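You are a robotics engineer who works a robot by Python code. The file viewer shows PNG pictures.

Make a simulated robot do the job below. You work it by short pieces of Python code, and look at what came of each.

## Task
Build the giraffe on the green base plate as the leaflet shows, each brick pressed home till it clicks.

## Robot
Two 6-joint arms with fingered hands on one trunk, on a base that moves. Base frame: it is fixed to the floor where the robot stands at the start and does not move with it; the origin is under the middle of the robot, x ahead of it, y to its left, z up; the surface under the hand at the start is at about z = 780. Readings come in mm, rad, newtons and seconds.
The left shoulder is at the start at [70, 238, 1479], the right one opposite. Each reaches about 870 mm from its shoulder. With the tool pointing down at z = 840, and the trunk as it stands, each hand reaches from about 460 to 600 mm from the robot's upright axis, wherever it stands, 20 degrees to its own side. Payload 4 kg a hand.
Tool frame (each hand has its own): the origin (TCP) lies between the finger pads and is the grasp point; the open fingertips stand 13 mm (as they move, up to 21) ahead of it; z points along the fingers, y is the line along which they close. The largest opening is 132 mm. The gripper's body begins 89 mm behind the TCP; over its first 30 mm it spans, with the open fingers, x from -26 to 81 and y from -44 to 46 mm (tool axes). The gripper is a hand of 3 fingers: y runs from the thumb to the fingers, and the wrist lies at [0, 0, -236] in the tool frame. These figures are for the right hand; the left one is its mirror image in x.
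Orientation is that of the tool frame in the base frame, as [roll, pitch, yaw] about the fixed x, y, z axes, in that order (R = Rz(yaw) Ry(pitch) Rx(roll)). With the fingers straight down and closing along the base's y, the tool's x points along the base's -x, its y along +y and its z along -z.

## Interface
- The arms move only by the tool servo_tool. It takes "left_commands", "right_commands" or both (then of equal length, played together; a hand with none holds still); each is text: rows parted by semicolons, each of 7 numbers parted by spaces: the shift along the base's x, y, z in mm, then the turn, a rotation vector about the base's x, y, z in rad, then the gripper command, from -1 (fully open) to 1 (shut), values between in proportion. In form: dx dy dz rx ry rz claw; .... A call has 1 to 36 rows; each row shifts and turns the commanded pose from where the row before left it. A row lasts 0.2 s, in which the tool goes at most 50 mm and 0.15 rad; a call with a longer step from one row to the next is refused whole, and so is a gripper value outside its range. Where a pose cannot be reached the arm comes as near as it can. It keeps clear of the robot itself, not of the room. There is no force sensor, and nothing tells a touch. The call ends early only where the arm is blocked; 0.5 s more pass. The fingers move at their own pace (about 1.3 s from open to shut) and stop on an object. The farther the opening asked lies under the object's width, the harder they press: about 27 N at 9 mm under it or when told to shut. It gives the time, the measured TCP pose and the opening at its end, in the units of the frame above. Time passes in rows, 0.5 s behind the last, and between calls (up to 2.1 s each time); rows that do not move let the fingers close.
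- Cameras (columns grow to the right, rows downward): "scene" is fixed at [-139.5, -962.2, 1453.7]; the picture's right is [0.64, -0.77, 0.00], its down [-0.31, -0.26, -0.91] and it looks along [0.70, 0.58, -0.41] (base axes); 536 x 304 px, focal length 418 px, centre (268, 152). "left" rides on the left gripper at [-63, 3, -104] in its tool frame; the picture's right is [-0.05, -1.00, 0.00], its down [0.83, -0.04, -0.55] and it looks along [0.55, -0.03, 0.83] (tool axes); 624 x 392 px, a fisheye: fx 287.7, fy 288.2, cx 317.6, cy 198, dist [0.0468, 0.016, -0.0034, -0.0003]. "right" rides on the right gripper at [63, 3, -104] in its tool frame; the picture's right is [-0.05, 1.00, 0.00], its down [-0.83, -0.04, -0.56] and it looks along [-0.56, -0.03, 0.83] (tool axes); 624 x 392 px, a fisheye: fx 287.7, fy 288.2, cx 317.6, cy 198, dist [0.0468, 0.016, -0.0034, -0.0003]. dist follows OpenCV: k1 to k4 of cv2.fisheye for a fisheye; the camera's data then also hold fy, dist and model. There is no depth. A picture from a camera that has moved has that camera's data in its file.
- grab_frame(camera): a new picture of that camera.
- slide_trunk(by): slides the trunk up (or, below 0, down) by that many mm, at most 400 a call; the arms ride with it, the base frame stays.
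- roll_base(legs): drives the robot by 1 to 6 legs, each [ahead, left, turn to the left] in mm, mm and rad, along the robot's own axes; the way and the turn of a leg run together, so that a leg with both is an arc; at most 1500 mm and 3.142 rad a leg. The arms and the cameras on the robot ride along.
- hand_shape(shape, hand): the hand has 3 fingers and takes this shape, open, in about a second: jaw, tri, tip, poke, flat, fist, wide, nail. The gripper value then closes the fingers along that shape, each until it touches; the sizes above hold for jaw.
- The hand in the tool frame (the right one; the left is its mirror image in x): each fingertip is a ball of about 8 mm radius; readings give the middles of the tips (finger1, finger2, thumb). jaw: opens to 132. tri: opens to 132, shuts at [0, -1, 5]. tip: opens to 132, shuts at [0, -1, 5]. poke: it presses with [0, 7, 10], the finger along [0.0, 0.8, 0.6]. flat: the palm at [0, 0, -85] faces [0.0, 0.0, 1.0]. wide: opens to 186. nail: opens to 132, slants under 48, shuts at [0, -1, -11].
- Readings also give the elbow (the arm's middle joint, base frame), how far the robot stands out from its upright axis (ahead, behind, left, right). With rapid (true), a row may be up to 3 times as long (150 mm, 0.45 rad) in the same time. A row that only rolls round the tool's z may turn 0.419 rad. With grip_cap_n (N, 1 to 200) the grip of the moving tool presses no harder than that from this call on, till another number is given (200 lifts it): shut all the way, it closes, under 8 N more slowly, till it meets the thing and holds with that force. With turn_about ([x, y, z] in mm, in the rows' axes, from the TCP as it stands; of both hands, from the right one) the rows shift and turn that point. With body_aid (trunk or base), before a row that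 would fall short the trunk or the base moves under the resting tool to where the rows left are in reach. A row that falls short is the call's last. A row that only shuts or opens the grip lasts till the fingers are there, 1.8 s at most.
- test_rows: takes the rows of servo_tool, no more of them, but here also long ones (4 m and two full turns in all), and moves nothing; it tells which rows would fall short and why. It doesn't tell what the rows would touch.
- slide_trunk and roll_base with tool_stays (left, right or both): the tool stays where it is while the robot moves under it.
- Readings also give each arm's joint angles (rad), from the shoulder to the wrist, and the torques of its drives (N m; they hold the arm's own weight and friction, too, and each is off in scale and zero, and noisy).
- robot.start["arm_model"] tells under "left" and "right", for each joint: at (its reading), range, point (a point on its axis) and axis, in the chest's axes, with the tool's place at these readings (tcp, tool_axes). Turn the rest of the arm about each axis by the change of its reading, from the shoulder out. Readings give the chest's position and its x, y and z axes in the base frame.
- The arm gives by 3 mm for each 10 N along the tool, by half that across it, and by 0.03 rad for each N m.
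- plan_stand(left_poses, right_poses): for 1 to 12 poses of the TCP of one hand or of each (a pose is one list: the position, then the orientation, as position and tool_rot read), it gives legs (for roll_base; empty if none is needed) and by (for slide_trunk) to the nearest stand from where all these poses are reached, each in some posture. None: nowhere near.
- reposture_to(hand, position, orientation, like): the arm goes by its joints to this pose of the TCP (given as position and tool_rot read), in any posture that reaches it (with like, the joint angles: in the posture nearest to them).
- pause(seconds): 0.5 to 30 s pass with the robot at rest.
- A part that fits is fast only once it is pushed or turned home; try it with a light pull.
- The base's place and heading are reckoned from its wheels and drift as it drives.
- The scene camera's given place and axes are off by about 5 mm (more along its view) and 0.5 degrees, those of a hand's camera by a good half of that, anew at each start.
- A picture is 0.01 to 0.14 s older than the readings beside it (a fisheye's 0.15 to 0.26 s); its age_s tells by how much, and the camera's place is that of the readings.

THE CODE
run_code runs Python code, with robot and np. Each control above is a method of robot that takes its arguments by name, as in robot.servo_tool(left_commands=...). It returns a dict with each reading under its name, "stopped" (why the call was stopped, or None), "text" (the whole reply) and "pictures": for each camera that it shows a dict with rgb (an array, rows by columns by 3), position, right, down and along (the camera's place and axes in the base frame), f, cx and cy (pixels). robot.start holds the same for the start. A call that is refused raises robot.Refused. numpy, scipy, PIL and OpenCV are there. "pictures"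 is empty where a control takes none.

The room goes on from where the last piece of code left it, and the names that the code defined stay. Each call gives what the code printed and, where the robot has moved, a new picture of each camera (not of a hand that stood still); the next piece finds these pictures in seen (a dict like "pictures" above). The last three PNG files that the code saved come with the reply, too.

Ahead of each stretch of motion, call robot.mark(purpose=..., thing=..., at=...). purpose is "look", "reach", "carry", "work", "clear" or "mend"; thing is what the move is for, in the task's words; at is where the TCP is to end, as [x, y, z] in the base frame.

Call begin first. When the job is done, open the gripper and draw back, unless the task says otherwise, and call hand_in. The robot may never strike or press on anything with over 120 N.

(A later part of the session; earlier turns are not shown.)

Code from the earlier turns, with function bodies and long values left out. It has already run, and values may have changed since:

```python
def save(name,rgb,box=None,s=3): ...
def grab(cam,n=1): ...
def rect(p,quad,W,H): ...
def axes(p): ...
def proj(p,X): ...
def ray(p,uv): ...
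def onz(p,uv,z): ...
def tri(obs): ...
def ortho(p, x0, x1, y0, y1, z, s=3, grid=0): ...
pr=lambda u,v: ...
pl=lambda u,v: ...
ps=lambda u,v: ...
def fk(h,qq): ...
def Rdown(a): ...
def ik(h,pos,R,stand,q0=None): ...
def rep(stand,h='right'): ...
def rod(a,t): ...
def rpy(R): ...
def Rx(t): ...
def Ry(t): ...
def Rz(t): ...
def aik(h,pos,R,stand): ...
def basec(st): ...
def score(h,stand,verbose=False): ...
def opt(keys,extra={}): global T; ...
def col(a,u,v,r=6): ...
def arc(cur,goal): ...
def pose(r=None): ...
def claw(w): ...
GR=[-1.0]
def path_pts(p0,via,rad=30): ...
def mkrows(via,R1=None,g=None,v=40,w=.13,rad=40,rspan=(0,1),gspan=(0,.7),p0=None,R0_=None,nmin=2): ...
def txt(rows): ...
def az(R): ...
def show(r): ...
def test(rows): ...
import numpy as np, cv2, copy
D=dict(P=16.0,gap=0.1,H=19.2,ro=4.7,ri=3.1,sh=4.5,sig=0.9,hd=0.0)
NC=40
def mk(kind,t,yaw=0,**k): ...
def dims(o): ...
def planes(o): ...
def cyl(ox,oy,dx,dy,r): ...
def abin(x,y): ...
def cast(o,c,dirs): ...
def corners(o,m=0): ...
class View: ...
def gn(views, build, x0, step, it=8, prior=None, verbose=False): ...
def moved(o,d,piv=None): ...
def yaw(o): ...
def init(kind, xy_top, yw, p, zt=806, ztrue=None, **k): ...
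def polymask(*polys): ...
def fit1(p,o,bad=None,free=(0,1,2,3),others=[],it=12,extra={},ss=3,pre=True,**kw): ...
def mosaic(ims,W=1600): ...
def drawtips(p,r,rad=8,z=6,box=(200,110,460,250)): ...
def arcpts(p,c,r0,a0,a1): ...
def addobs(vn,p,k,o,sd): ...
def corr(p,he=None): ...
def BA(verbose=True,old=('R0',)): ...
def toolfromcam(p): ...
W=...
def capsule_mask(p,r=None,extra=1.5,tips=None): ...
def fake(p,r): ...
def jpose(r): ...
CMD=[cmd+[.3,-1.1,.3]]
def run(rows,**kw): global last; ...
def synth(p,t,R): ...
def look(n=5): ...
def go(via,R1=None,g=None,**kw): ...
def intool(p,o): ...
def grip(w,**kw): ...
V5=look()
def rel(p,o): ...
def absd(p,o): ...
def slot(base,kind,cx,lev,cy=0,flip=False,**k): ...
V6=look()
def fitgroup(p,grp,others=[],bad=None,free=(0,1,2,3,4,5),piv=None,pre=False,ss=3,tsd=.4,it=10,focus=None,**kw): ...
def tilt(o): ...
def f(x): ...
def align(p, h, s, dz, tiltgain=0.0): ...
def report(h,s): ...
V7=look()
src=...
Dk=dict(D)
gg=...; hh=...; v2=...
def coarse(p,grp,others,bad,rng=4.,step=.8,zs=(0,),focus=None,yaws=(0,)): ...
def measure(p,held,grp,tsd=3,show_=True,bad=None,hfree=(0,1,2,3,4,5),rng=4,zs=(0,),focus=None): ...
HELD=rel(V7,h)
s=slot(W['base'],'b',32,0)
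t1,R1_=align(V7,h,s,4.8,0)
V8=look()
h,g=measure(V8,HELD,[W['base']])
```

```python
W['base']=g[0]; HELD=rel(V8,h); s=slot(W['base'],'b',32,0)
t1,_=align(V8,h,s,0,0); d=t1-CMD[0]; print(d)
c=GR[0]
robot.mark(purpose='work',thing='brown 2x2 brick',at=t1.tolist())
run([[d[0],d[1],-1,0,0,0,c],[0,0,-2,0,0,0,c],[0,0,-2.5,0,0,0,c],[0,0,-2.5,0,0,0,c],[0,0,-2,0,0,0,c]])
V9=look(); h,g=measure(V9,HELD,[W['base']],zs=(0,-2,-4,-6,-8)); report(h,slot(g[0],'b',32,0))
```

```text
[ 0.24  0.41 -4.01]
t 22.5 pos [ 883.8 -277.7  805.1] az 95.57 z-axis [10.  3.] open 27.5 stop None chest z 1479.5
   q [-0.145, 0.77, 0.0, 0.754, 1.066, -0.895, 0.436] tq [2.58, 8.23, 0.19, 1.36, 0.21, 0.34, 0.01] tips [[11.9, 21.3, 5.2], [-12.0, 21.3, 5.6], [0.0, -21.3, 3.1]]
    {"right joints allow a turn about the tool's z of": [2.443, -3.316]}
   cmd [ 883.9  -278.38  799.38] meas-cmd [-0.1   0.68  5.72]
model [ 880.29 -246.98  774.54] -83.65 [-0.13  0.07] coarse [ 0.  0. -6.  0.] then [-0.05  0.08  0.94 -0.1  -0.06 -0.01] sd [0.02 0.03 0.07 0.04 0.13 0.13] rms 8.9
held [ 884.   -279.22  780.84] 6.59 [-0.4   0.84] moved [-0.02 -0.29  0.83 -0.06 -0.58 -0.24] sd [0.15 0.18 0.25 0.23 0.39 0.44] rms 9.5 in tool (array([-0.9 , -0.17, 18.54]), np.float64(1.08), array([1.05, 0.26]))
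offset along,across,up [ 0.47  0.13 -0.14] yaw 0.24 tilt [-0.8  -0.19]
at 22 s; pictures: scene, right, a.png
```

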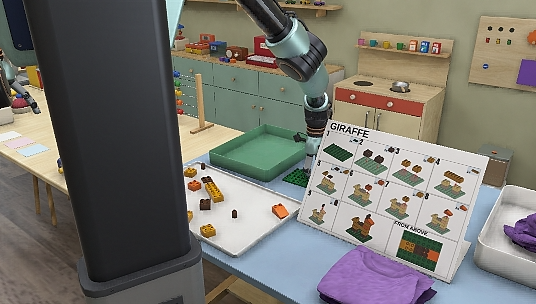

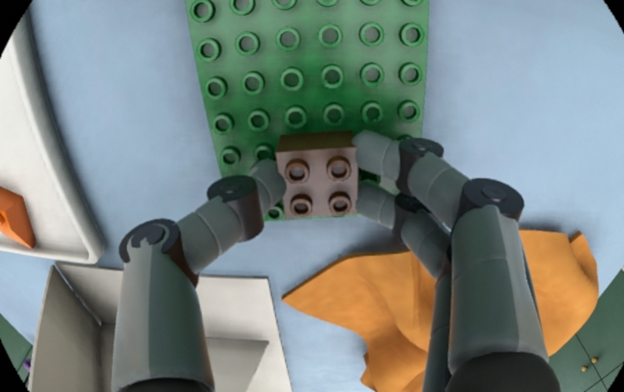

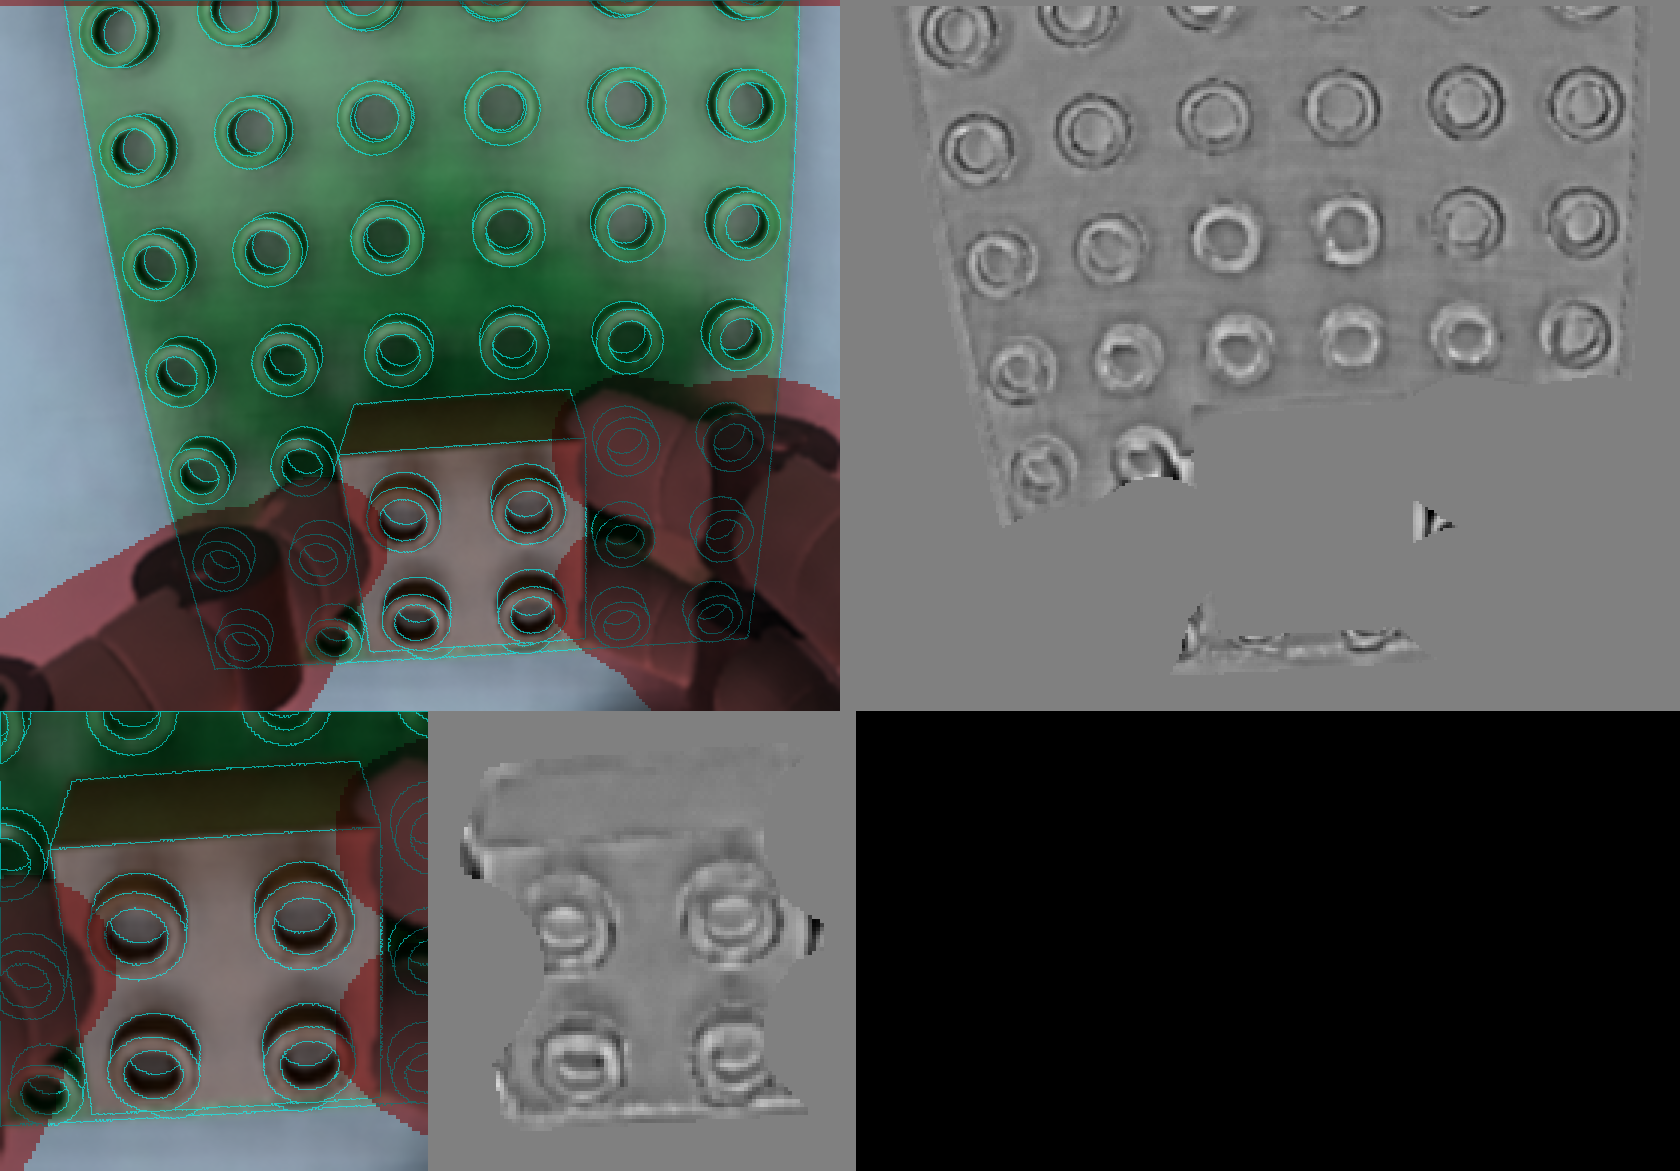

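```python
B9=g[0]; HELD=rel(V9,h)
run([[0,0,3,0,0,0,c],[0,0,3,0,0,0,c],[0,0,2.8,0,0,0,c]])
V10=look(); h,g=measure(V10,HELD,[W['base']],zs=(0,1.5,3)); report(h,slot(g[0],'b',32,0))
```

```text
t 23.5 pos [ 884.  -277.4  808.3] az 95.45 z-axis [7. 6.] open 27.5 stop None chest z 1478.0
   q [-0.18, 0.784, 0.0, 0.803, 1.077, -0.902, 0.468] tq [2.61, 13.8, 0.14, 1.83, 0.09, -0.03, 0.0] tips [[11.9, 21.3, 5.2], [-12.0, 21.3, 5.6], [0.0, -21.3, 3.1]]
    {"right joints allow a turn about the tool's z of": [2.443, -3.491]}
   cmd [ 883.9  -278.38  808.18] meas-cmd [0.1  0.98 0.12]
model [ 880.3  -246.95  782.74] -83.74 [0.18 0.08] coarse [0. 0. 3. 0.] then [-0.03  0.11  0.14 -0.19 -0.08  0.3 ] sd [0.02 0.03 0.07 0.04 0.13 0.13] rms 8.6
held [ 883.91 -279.12  789.06] 6.43 [0.14 0.77] moved [-0.03  0.06 -0.58  0.01 -0.05  0.37] sd [0.15 0.17 0.27 0.24 0.39 0.44] rms 9.0 in tool (array([-0.84, -0.2 , 19.12]), np.float64(1.09), array([1.07, 0.63]))
offset along,across,up [ 0.38  0.05 -0.11] yaw 0.17 tilt [-0.68  0.03]
at 23 s; pictures: scene, right, a.png
```

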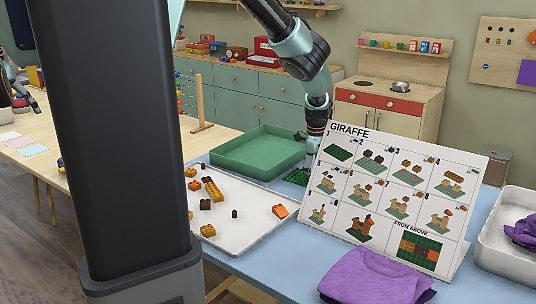

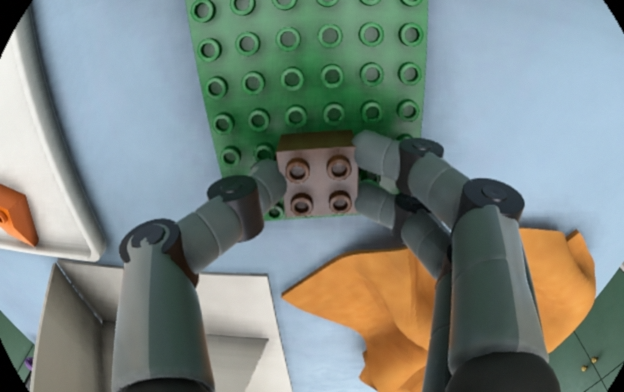

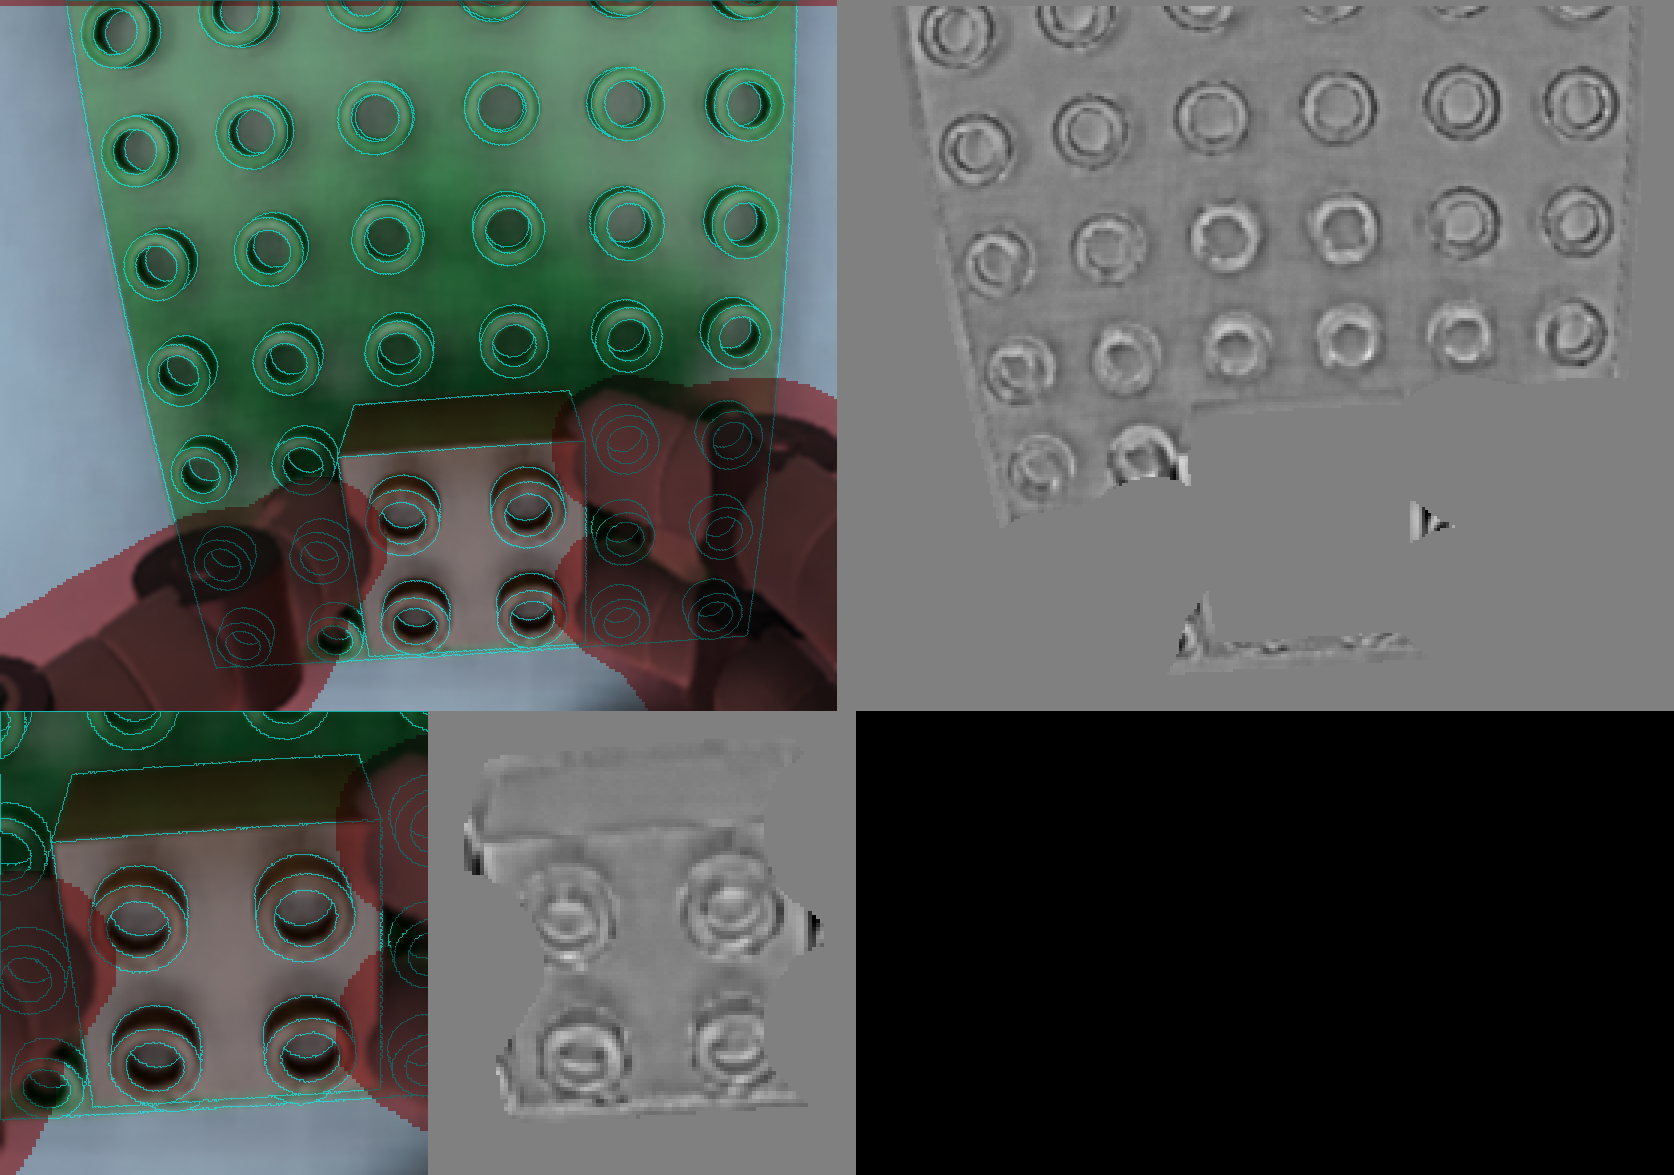

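```python
W['base']=dict(g[0],t=g[0]['t']-[0,0,3.1],R=Rz(np.radians(yaw(g[0]))))
BUILT=[('b',32,0,{})]
def model(base=None):
    base=base or W['base']; return [base]+[slot(base,k,cx,lev,**kw) for k,cx,lev,kw in BUILT]
gl,_,_,_=fitgroup(V5,coarse(V5,[W['long']],[],capsule_mask(V5,V5['r']))[0],[],capsule_mask(V5,V5['r']),free=(0,1,2,3)); W['long']=gl[0]; print(gl[0]['t'],yaw(gl[0]))
robot.mark(purpose='clear',thing='brown 2x2 brick',at=(CMD[0]+[0,0,-3.3]).tolist())
run([[0,0,-2,0,0,0,c],[0,0,-1.3,0,0,0,c],[0,0,0,0,0,0,claw(47)]])
p=CMD[0]; tgt=np.array([538.7,-129.3,845])
robot.mark(purpose='reach',thing='second brown 2x2 brick',at=tgt.tolist())
run(go([p+[0,0,62],[tgt[0]+25,tgt[1]-10,868],tgt],Rdown(45.2),rad=35,rspan=(.15,.9)))
def locate(p,k,others=[],free=(0,1,2,3),rng=5):
    bad=capsule_mask(p,p['r']); ot=[W[j] for j in others]
    g,d=coarse(p,[W[k]],ot,bad,rng=rng); g,v,x,sd=fitgroup(p,g,ot,bad,free=free,it=14); o=g[0]
    print(k,o['t'],'%.2f'%yaw(o),'moved',o['t']-W[k]['t'],'sd',sd,'rms %.1f'%v.rms,'in tool',intool(p,o)); W[k]=o; save('b.png',v.overlay([o]+ot,4),None,1); return o
V=look(); o=locate(V,'brA')
```

```text
[606.2  -93.77 785.91] -114.68245487370531
t 24.9 pos [ 884.1 -278.4  805.2] az 95.34 z-axis [5. 6.] open 46.6 stop None chest z 1478.1
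   q [-0.162, 0.775, 0.0, 0.777, 1.073, -0.897, 0.45] tq [3.11, 13.73, 0.15, 1.72, 0.02, 0.01, 0.01] tips [[12.3, 31.3, 4.6], [-12.0, 32.1, 4.0], [0.0, -31.3, 4.7]]
    {"right joints allow a turn about the tool's z of": [2.443, -3.316]}
   cmd [ 883.9  -278.38  804.88] meas-cmd [ 0.2  -0.02  0.32]
t 29.0 pos [ 537.5 -130.9  845.2] az 45.32 z-axis [ 0. -7.] open 47.1 stop None chest z 1479.9
   q [-0.45, 0.08, 0.0, 1.808, 0.072, -1.361, 2.033] tq [0.19, 1.48, 0.22, 5.85, 0.09, 0.09, 0.09] tips [[12.3, 31.3, 4.6], [-12.0, 32.1, 4.0], [0.0, -31.3, 4.7]]
    {"right joints allow a turn about the tool's z of": [0.873, -4.887]}
   cmd [ 538.7 -129.3  845. ] meas-cmd [-1.2 -1.6  0.2]
brA [ 539.51 -128.46  784.54] 45.03 moved [ 1.08  0.95 -2.26] sd [0.09 0.09 0.28 0.21] rms 7.6 in tool (array([ 1.45, -0.35, 60.45]), np.float64(-0.22), array([-0.27,  0.32]))
at 29 s; pictures: scene, right, b.png
```

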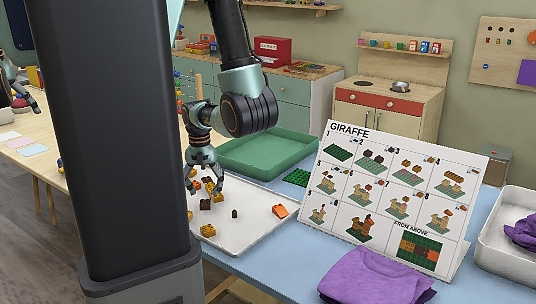

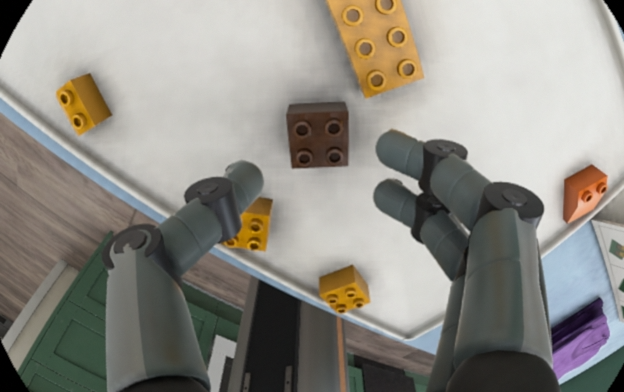

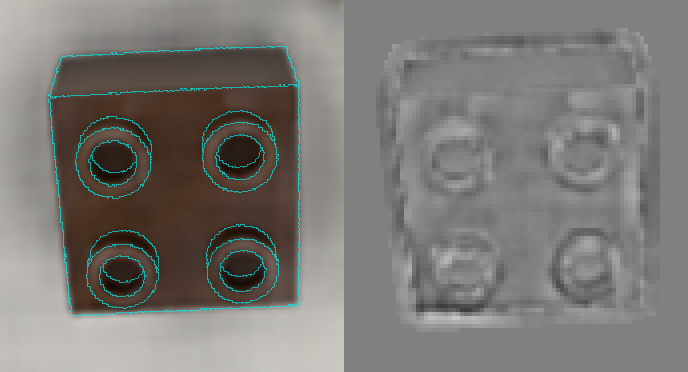

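```python
def pick(k,name,azm,depth=19.6,off=(0,0),w=18,tol=2.2,**kw):
    global HELD,V
    o=W[k]; R1=Rdown(azm); tgt=o['t']+[0,0,depth]-R1@[off[0],off[1],0]
    robot.mark(purpose='reach',thing=name,at=tgt.tolist())
    run(go([tgt],R1,v=13,rspan=(0,.6)))
    V=look(); o=locate(V,k,free=(0,1,2) if o['kind']=='horn' else (0,1,2,3),rng=3); e=intool(V,o)[0]-[off[0],off[1],depth]
    if np.abs(e).max()>tol: print('NOT CLOSED',e); return False
    grip(w,**kw); V=look()
    hh,v,x,sd=fitgroup(V,[o],[],capsule_mask(V,extra=1),tsd=3,free=(0,1,2,4,5) if o['kind']=='horn' else (0,1,2,3,4,5)); HELD=rel(V,hh[0]); print('held',intool(V,hh[0]),'sd',sd,'rms',v.rms); save('b.png',v.overlay(hh,5),None,1)
    return True
ok=pick('brA','second brown 2x2 brick',45.05)
```

```text
t 30.2 pos [ 538.5 -128.8  804.3] az 45.26 z-axis [1. 5.] open 47.1 stop None chest z 1479.9
   q [-0.407, 0.072, 0.0, 1.642, 0.07, -1.232, 2.019] tq [0.77, 0.57, 0.1, 6.12, -0.06, 0.09, 0.04] tips [[12.3, 31.3, 4.6], [-12.0, 32.1, 4.0], [0.0, -31.3, 4.7]]
    {"right joints allow a turn about the tool's z of": [0.873, -4.887]}
   cmd [ 539.51 -128.46  804.14] meas-cmd [-1.01 -0.34  0.16]
brA [ 539.41 -128.95  782.69] 45.04 moved [-0.1  -0.5  -1.86] sd [0.09 0.08 0.21 0.21] rms 8.6 in tool (array([-0.49,  0.34, 21.46]), np.float64(-0.18), array([ 0.17, -0.15]))
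t 31.3 pos [ 538.2 -129.   804.6] az 45.26 z-axis [1. 5.] open 28.6 stop None chest z 1479.9
   q [-0.407, 0.07, 0.0, 1.644, 0.07, -1.23, 2.019] tq [1.22, 0.98, 0.12, 5.91, 0.0, 0.01, 0.07] tips [[12.1, 21.1, 5.2], [-12.0, 21.6, 4.7], [-0.5, -20.3, 2.7]]
    {"right joints allow a turn about the tool's z of": [0.873, -4.887]}
   cmd [ 539.51 -128.46  804.14] meas-cmd [-1.31 -0.54  0.46]
held (array([-1.86, -0.14, 19.52]), np.float64(0.85), array([6.19, 0.56])) sd [0.24 0.21 0.43 0.45 0.73 0.71] rms 13.857275539901302
at 31 s; pictures: scene, right, b.png
```

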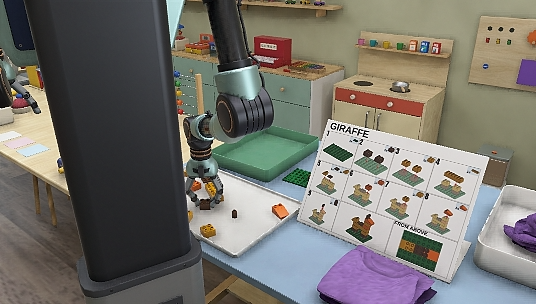

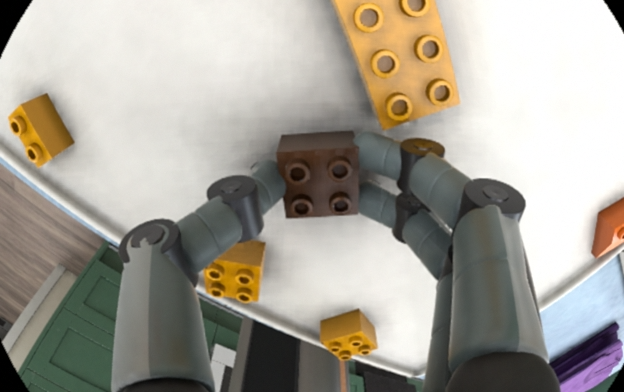

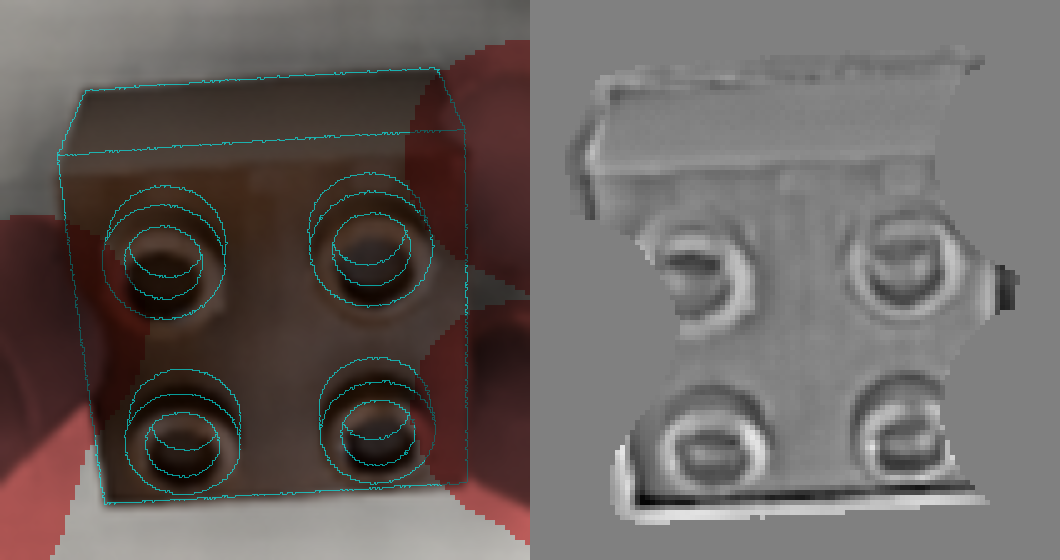

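```python
def fitheld(p,o,others=[],zs=(0,1,2,3),tsd=3,rng=3,yaws=(0,)):
    bad=capsule_mask(p,p['r'],extra=1); g,d=coarse(p,[o],others,bad,rng=rng,zs=zs,yaws=yaws)
    hh,v,x,sd=fitgroup(p,g,others,bad,tsd=.3,free=(0,1,2) if o['kind']=='horn' else (0,1,2,3))
    hh,v,x,sd=fitgroup(p,hh,others,bad,tsd=tsd,free=(0,1,2,4,5) if o['kind']=='horn' else (0,1,2,3,4,5))
    print('held',intool(p,hh[0]),'sd',sd,'rms %.1f'%v.rms); save('b.png',v.overlay(hh+others,5),None,1); return hh[0]
h=fitheld(V,W['brA']); HELD=rel(V,h)
```

```text
held (array([-0.97,  0.1 , 18.46]), np.float64(0.86), array([1.2 , 0.21])) sd [0.16 0.14 0.21 0.3  0.46 0.44] rms 8.1
at 31 s; pictures: b.png
```

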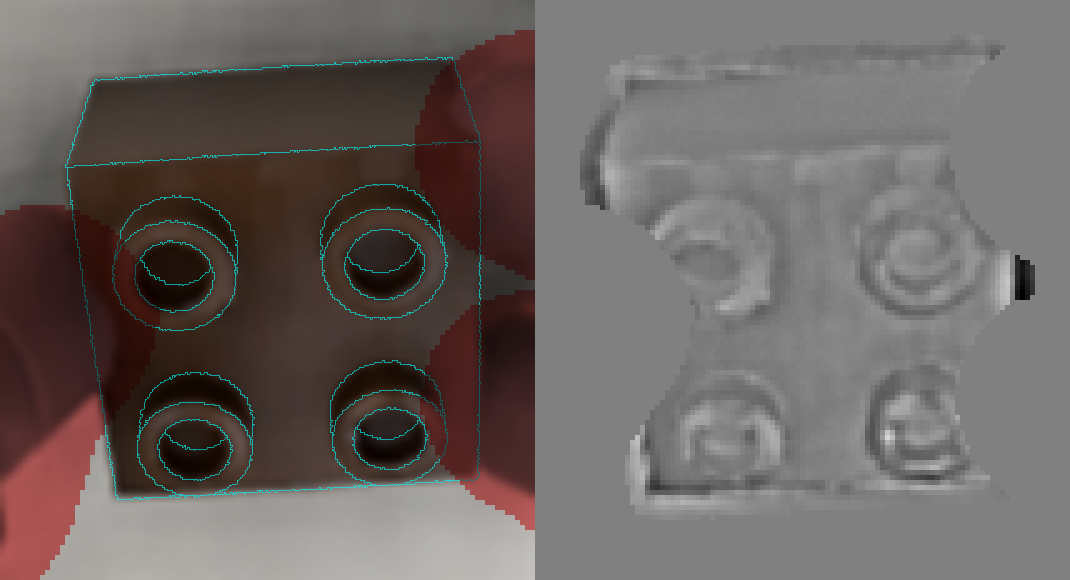

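```python
def carry(s,name,zc,dz=9,azm=None,via=[],tiltgain=.4,**kw):
    global V
    azm=yaw(W['base'])+180 if azm is None else azm
    R1=Rdown(azm); hh=absd(dict(t=np.zeros(3),R=R1),HELD)
    t1,R1=align(dict(t=np.zeros(3),R=R1),hh,s,dz,tiltgain); p=CMD[0]
    rows=go([[p[0],p[1],zc]]+via+[[t1[0],t1[1],zc],t1],R1,rad=kw.pop('rad',32),rspan=kw.pop('rspan',(.1,.85)),**kw)
    r=robot.test_rows(right_commands=txt(rows))['text']
    if not r.startswith('every row is in reach'): print(r); return False
    robot.mark(purpose='carry',thing=name,at=t1.tolist()); run(rows); V=look(); return True
carry(slot(W['base'],'b',-32,0),'second brown 2x2 brick',868)
h,g=measure(V,HELD,model(),zs=(-2,0,2)); report(h,slot(g[0],'b',-32,0))
```

```text
t 35.3 pos [ 875.2 -215.4  814.2] az 95.17 z-axis [ 2. 11.] open 28.4 stop None chest z 1479.1
   q [-0.066, 0.731, 0.0, 0.843, 0.925, -0.986, 0.581] tq [4.15, 13.23, 0.21, 3.15, 0.1, 0.0, 0.09] tips [[12.1, 21.1, 5.2], [-12.0, 20.6, 4.9], [-0.5, -20.3, 2.7]]
    {"right joints allow a turn about the tool's z of": [2.443, -3.491]}
   cmd [ 876.62 -214.34  813.51] meas-cmd [-1.42 -1.06  0.69]
model [ 880.88 -246.88  780.07] -83.95 [0.09 0.06] coarse [0.44 0.02 0.   0.  ] then [ 0.14  0.05  0.43 -0.21 -0.06  0.09] sd [0.03 0.05 0.07 0.04 0.07 0.09] rms 11.2
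held [ 876.67 -214.97  795.48] 95.77 [0.53 0.73] moved [-0.16  0.13  0.45 -0.12 -0.15  0.52] sd [0.16 0.2  0.26 0.26 0.34 0.47] rms 9.1 in tool (array([-0.82, -0.05, 18.02]), np.float64(0.74), array([1.31, 0.74]))
offset along,across,up [-0.17 -0.85  9.04] yaw -0.28 tilt [-0.62  0.51]
at 35 s; pictures: scene, right, a.png
```

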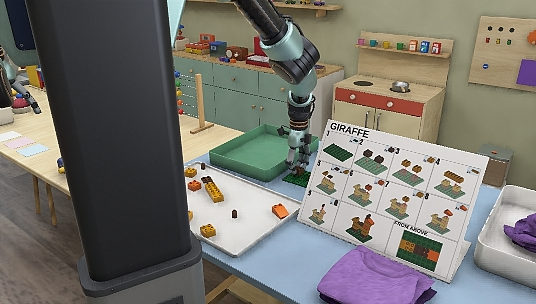

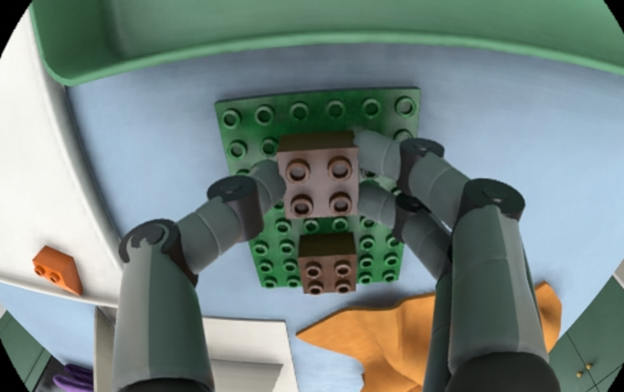

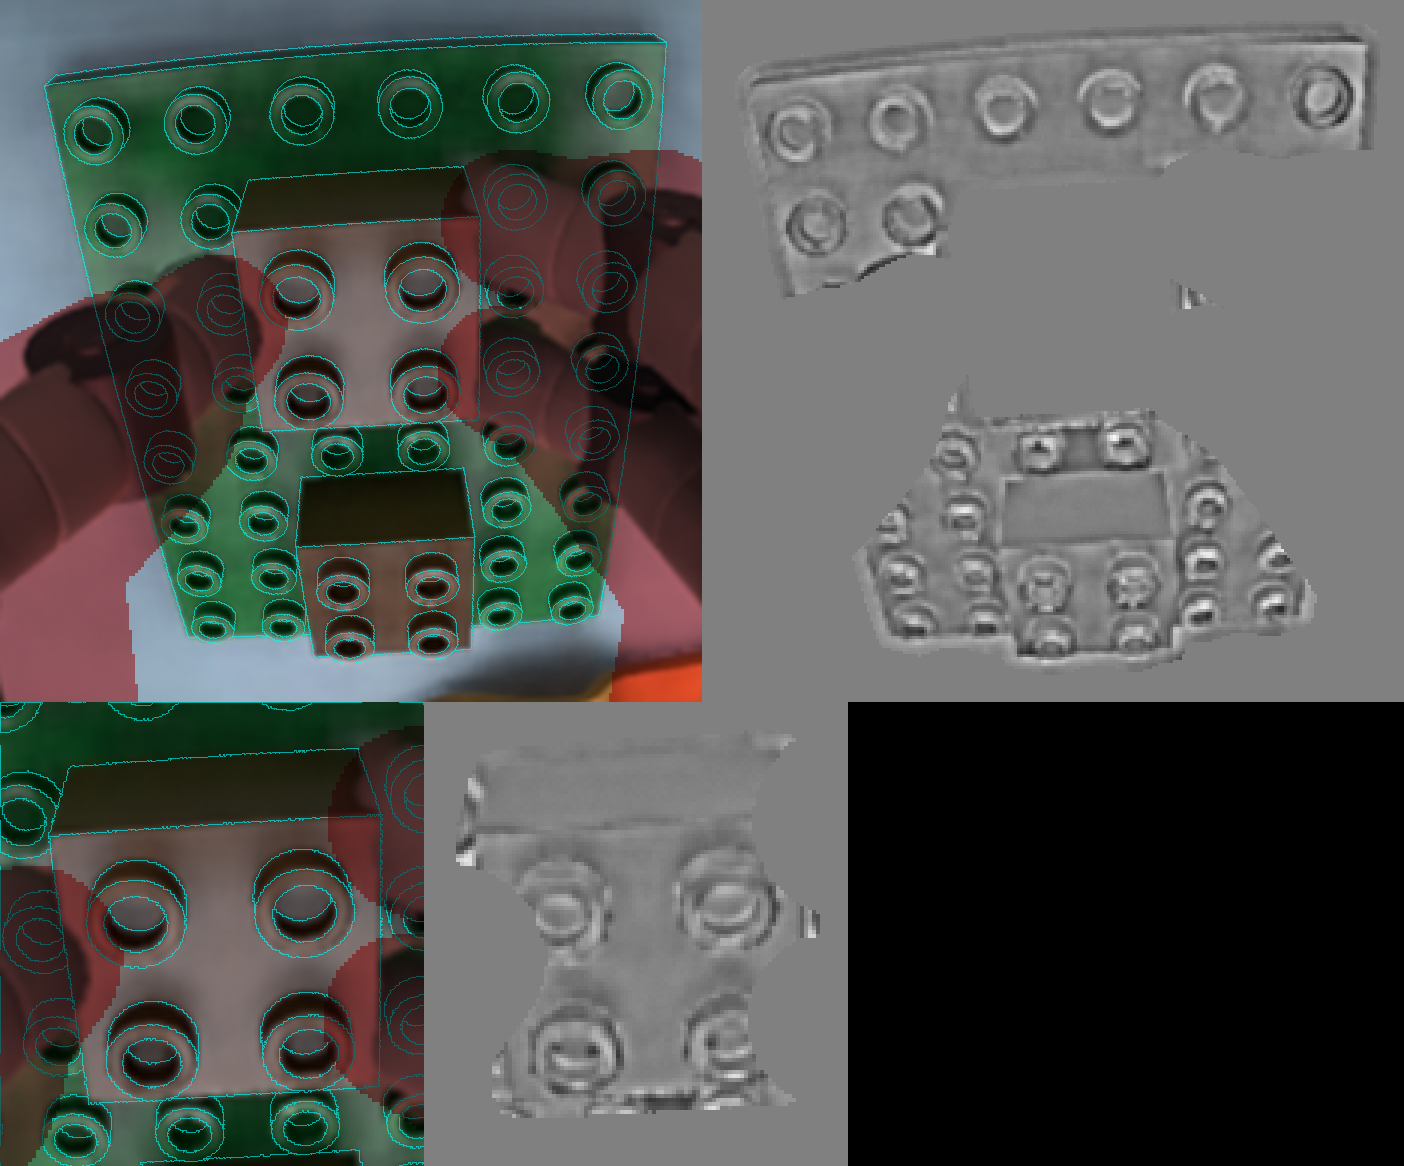

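```python
def lower(cx,lev,kind='b',dz=4.6,bias=(.3,0),rot=True,tiltgain=0,**kw):
    global HELD,V,h,g
    W['base']=g[0]; HELD=rel(V,h); s=slot(W['base'],kind,cx+bias[0],lev,**dict(kw,cy=kw.get('cy',0)+bias[1]))
    t1,R1=align(V,h,s,dz,tiltgain)
    if not rot: t1=s['t']+s['R'][:,2]*dz-(h['t']-V['t']); R1=None
    run(go([t1],R1,v=6)); V=look()
lower(-32,0); h,g=measure(V,HELD,model(),zs=(-1,0,1)); report(h,slot(g[0],'b',-32,0))
```

```text
t 36.2 pos [ 875.9 -214.5  809.3] az 95.57 z-axis [-1.  8.] open 28.4 stop None chest z 1479.1
   q [-0.04, 0.719, 0.0, 0.799, 0.92, -0.977, 0.546] tq [4.99, 12.8, 0.14, 2.71, -0.07, 0.1, 0.02] tips [[12.1, 21.1, 5.2], [-12.0, 20.6, 4.9], [-0.5, -20.3, 2.7]]
    {"right joints allow a turn about the tool's z of": [2.443, -3.491]}
   cmd [ 877.5  -214.72  809.06] meas-cmd [-1.6   0.22  0.24]
model [ 881.06 -246.07  778.96] -83.94 [0.14 0.12] coarse [-0.04  0.99  0.    0.  ] then [ 0.22 -0.17 -1.1   0.01 -0.06  0.05] sd [0.03 0.05 0.07 0.04 0.07 0.09] rms 11.8
held [ 877.36 -215.37  791.13] 96.17 [1.06 0.9 ] moved [-0.16  0.02  0.09 -0.12 -0.04  0.39] sd [0.16 0.2  0.27 0.25 0.34 0.48] rms 8.8 in tool (array([-0.79, -0.2 , 17.93]), np.float64(0.62), array([1.3 , 1.14]))
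offset along,across,up [ 1.1  -0.48  5.82] yaw 0.11 tilt [-0.69  0.99]
at 36 s; pictures: scene, right, a.png
```

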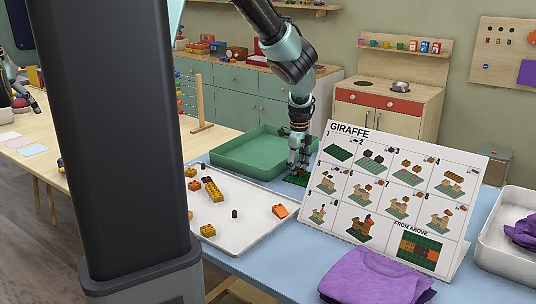

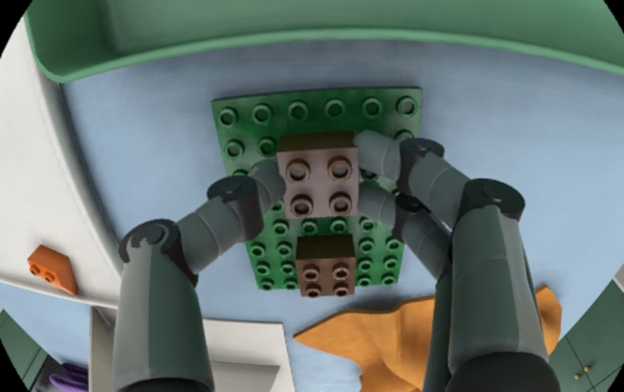

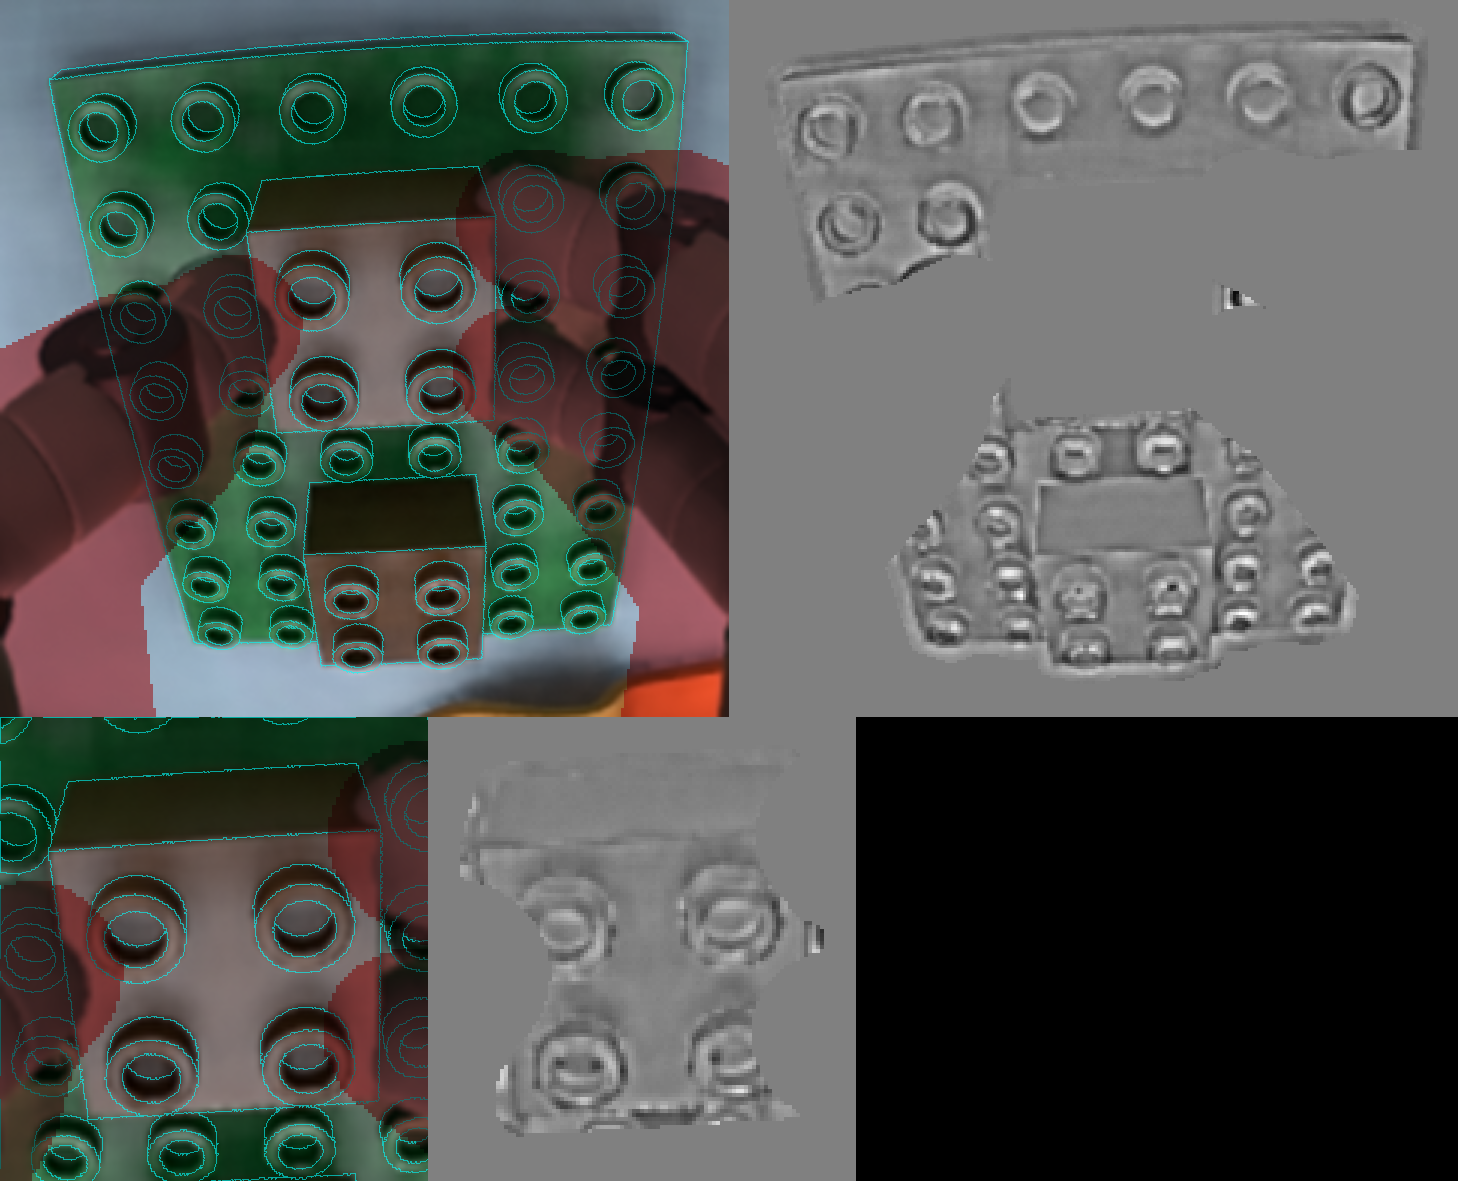

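```python
def press(cx,lev,name,kind='b',over=6.,bias=(.3,0),gain=1.,**kw):
    global HELD,V,PR
    W['base']=g[0]; HELD=rel(V,h); s=slot(W['base'],kind,cx+bias[0],lev,**dict(kw,cy=kw.get('cy',0)+bias[1]))
    d=s['t']-h['t']; d[:2]*=gain; c=GR[0]; tot=-d[2]+over; PR=tot
    robot.mark(purpose='work',thing=name,at=(CMD[0]+d).tolist())
    n=int(np.ceil((tot-1)/2.5)); run([[d[0],d[1],-1,0,0,0,c]]+[[0,0,-(tot-1)/n,0,0,0,c]]*n); V=look()
press(-32,0,'second brown 2x2 brick')
h,g=measure(V,HELD,model(),zs=(-3,-5,-7,-9)); report(h,slot(g[0],'b',-32,0))
```

```text
t 37.6 pos [ 878.5 -214.4  804. ] az 95.68 z-axis [5. 9.] open 28.9 stop None chest z 1479.2
   q [0.016, 0.698, 0.0, 0.716, 0.904, -0.958, 0.497] tq [4.49, 7.04, 0.17, 1.89, 0.24, 0.76, 0.04] tips [[12.1, 21.1, 5.2], [-12.1, 21.5, 2.8], [-0.5, -20.3, 2.7]]
    {"right joints allow a turn about the tool's z of": [2.443, -3.491]}
   cmd [ 877.87 -213.89  797.24] meas-cmd [ 0.63 -0.51  6.76]
model [ 881.22 -246.15  773.56] -83.78 [0.01 0.16] coarse [ 0.  0. -5.  0.] then [ 0.16 -0.09 -0.4   0.16 -0.04 -0.13] sd [0.03 0.05 0.06 0.03 0.06 0.08] rms 12.0
held [ 877.72 -214.86  779.99] 96.29 [0.79 1.5 ] moved [-0.12 -0.32  0.69  0.   -0.59  0.1 ] sd [0.17 0.18 0.27 0.25 0.36 0.48] rms 9.1 in tool (array([-1.09, -0.35, 17.24]), np.float64(0.62), array([1.88, 1.29]))
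offset along,across,up [ 0.52 -0.09  0.12] yaw 0.07 tilt [-1.24  0.93]
at 38 s; pictures: scene, right, a.png
```

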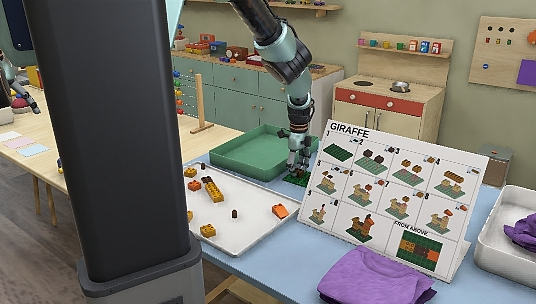

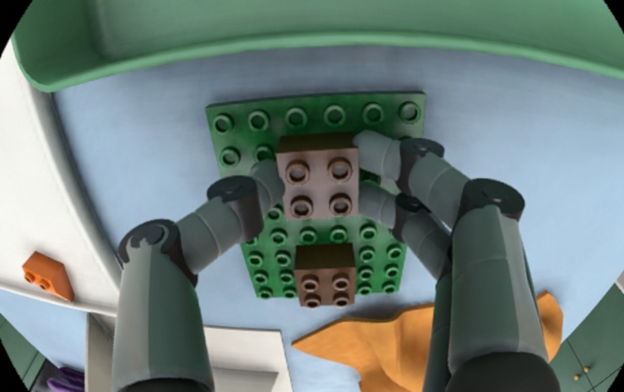

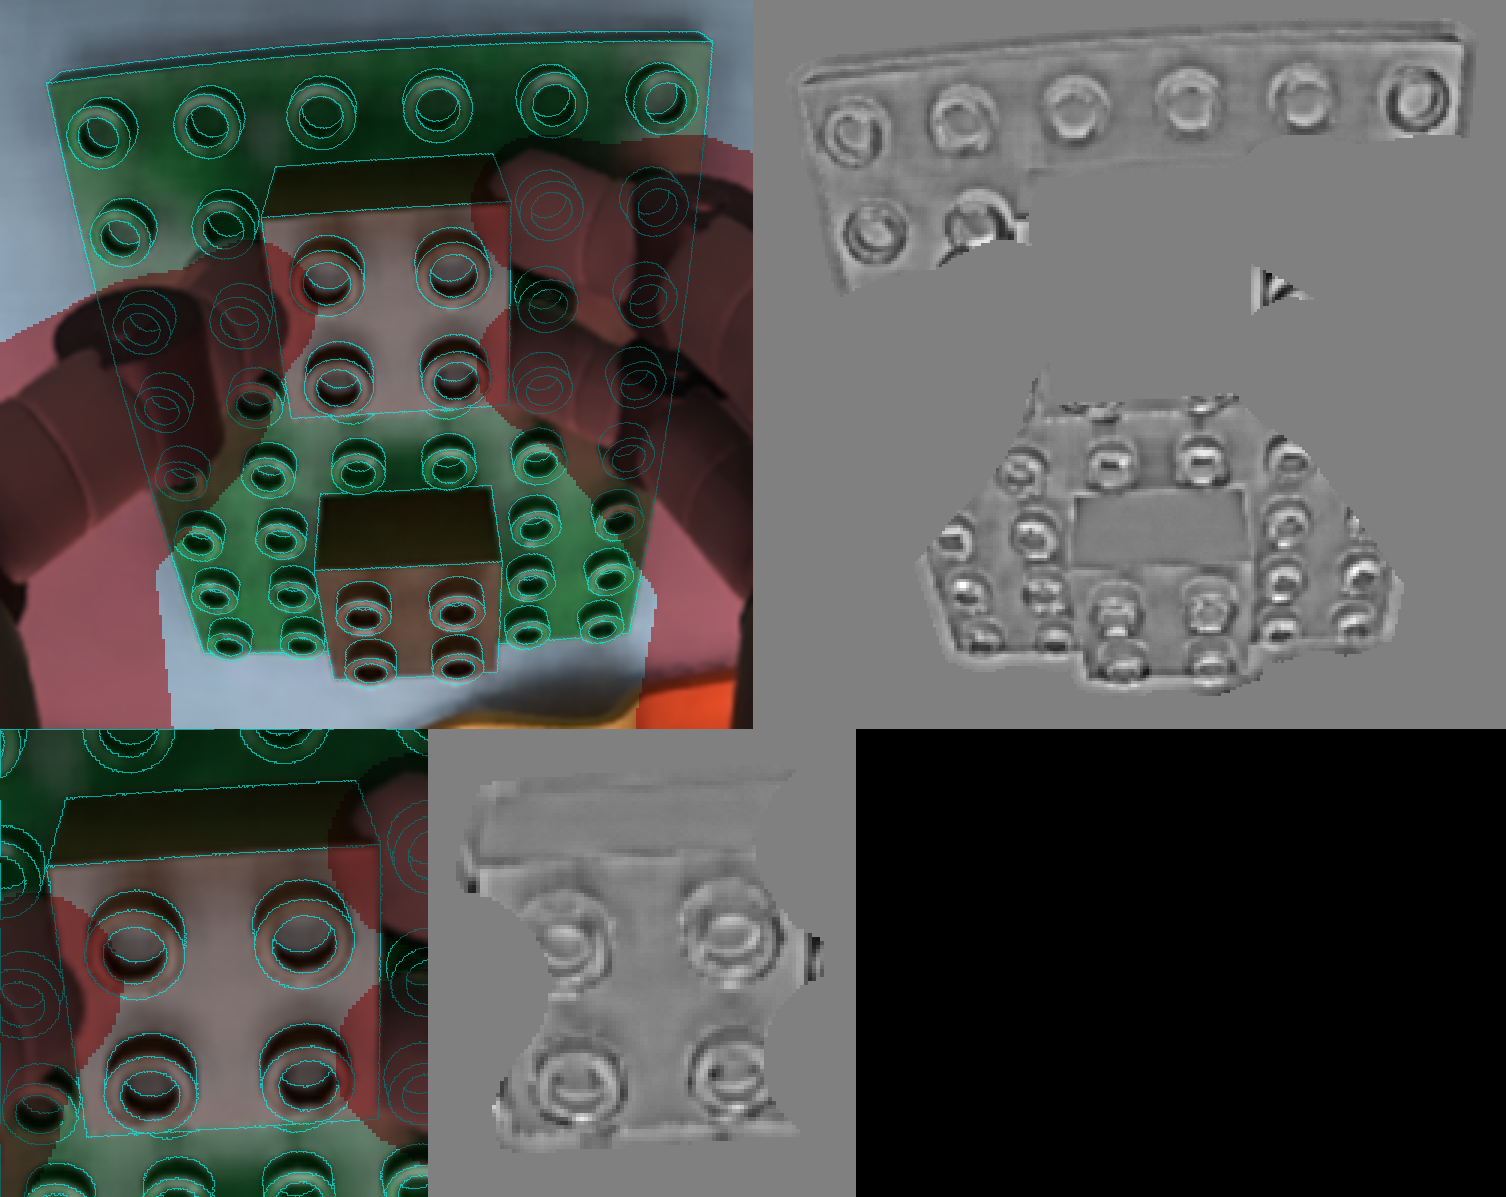

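```python
def pull(up=2.5):
    global HELD,V,UP,ZB
    ZB=W['base']['t'][2]; HELD=rel(V,h); give=ZB-g[0]['t'][2]; c=GR[0]; print('give',give)
    tot=give+.6+up; UP=up; run([[0,0,tot/3,0,0,0,c]]*3); V=look()
W['base']['t'][2]=779.6
pull(); h,g=measure(V,HELD,model(),zs=(0,1.5,3)); report(h,slot(g[0],'b',-32,0))
```

```text
give 6.040007902071693
t 38.6 pos [ 876.6 -213.3  806.2] az 95.68 z-axis [ 1. 10.] open 28.5 stop None chest z 1478.8
   q [-0.023, 0.71, 0.0, 0.775, 0.913, -0.97, 0.532] tq [4.8, 13.59, 0.19, 2.92, 0.09, -0.06, 0.08] tips [[12.1, 21.1, 5.2], [-12.6, 21.1, 5.2], [-0.5, -20.3, 2.7]]
    {"right joints allow a turn about the tool's z of": [2.443, -3.491]}
   cmd [ 877.87 -213.89  806.38] meas-cmd [-1.27  0.59 -0.18]
model [ 881.16 -245.92  781.8 ] -83.84 [ 0.58 -0.25] coarse [-0.02  0.48  3.    0.  ] then [ 0.12 -0.34 -0.8   0.1   0.36  0.44] sd [0.03 0.05 0.06 0.03 0.06 0.08] rms 11.6
held [ 877.75 -214.53  788.55] 96.16 [1.19 0.86] moved [ 0.11  0.31 -0.58 -0.08  0.59  0.11] sd [0.16 0.18 0.27 0.26 0.36 0.47] rms 9.0 in tool (array([-0.8 , -0.21, 17.82]), np.float64(0.55), array([1.28, 1.34]))
offset along,across,up [ 0.39 -0.08  0.18] yaw -0.00 tilt [-1.03  0.72]
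at 39 s; pictures: scene, a.png
```

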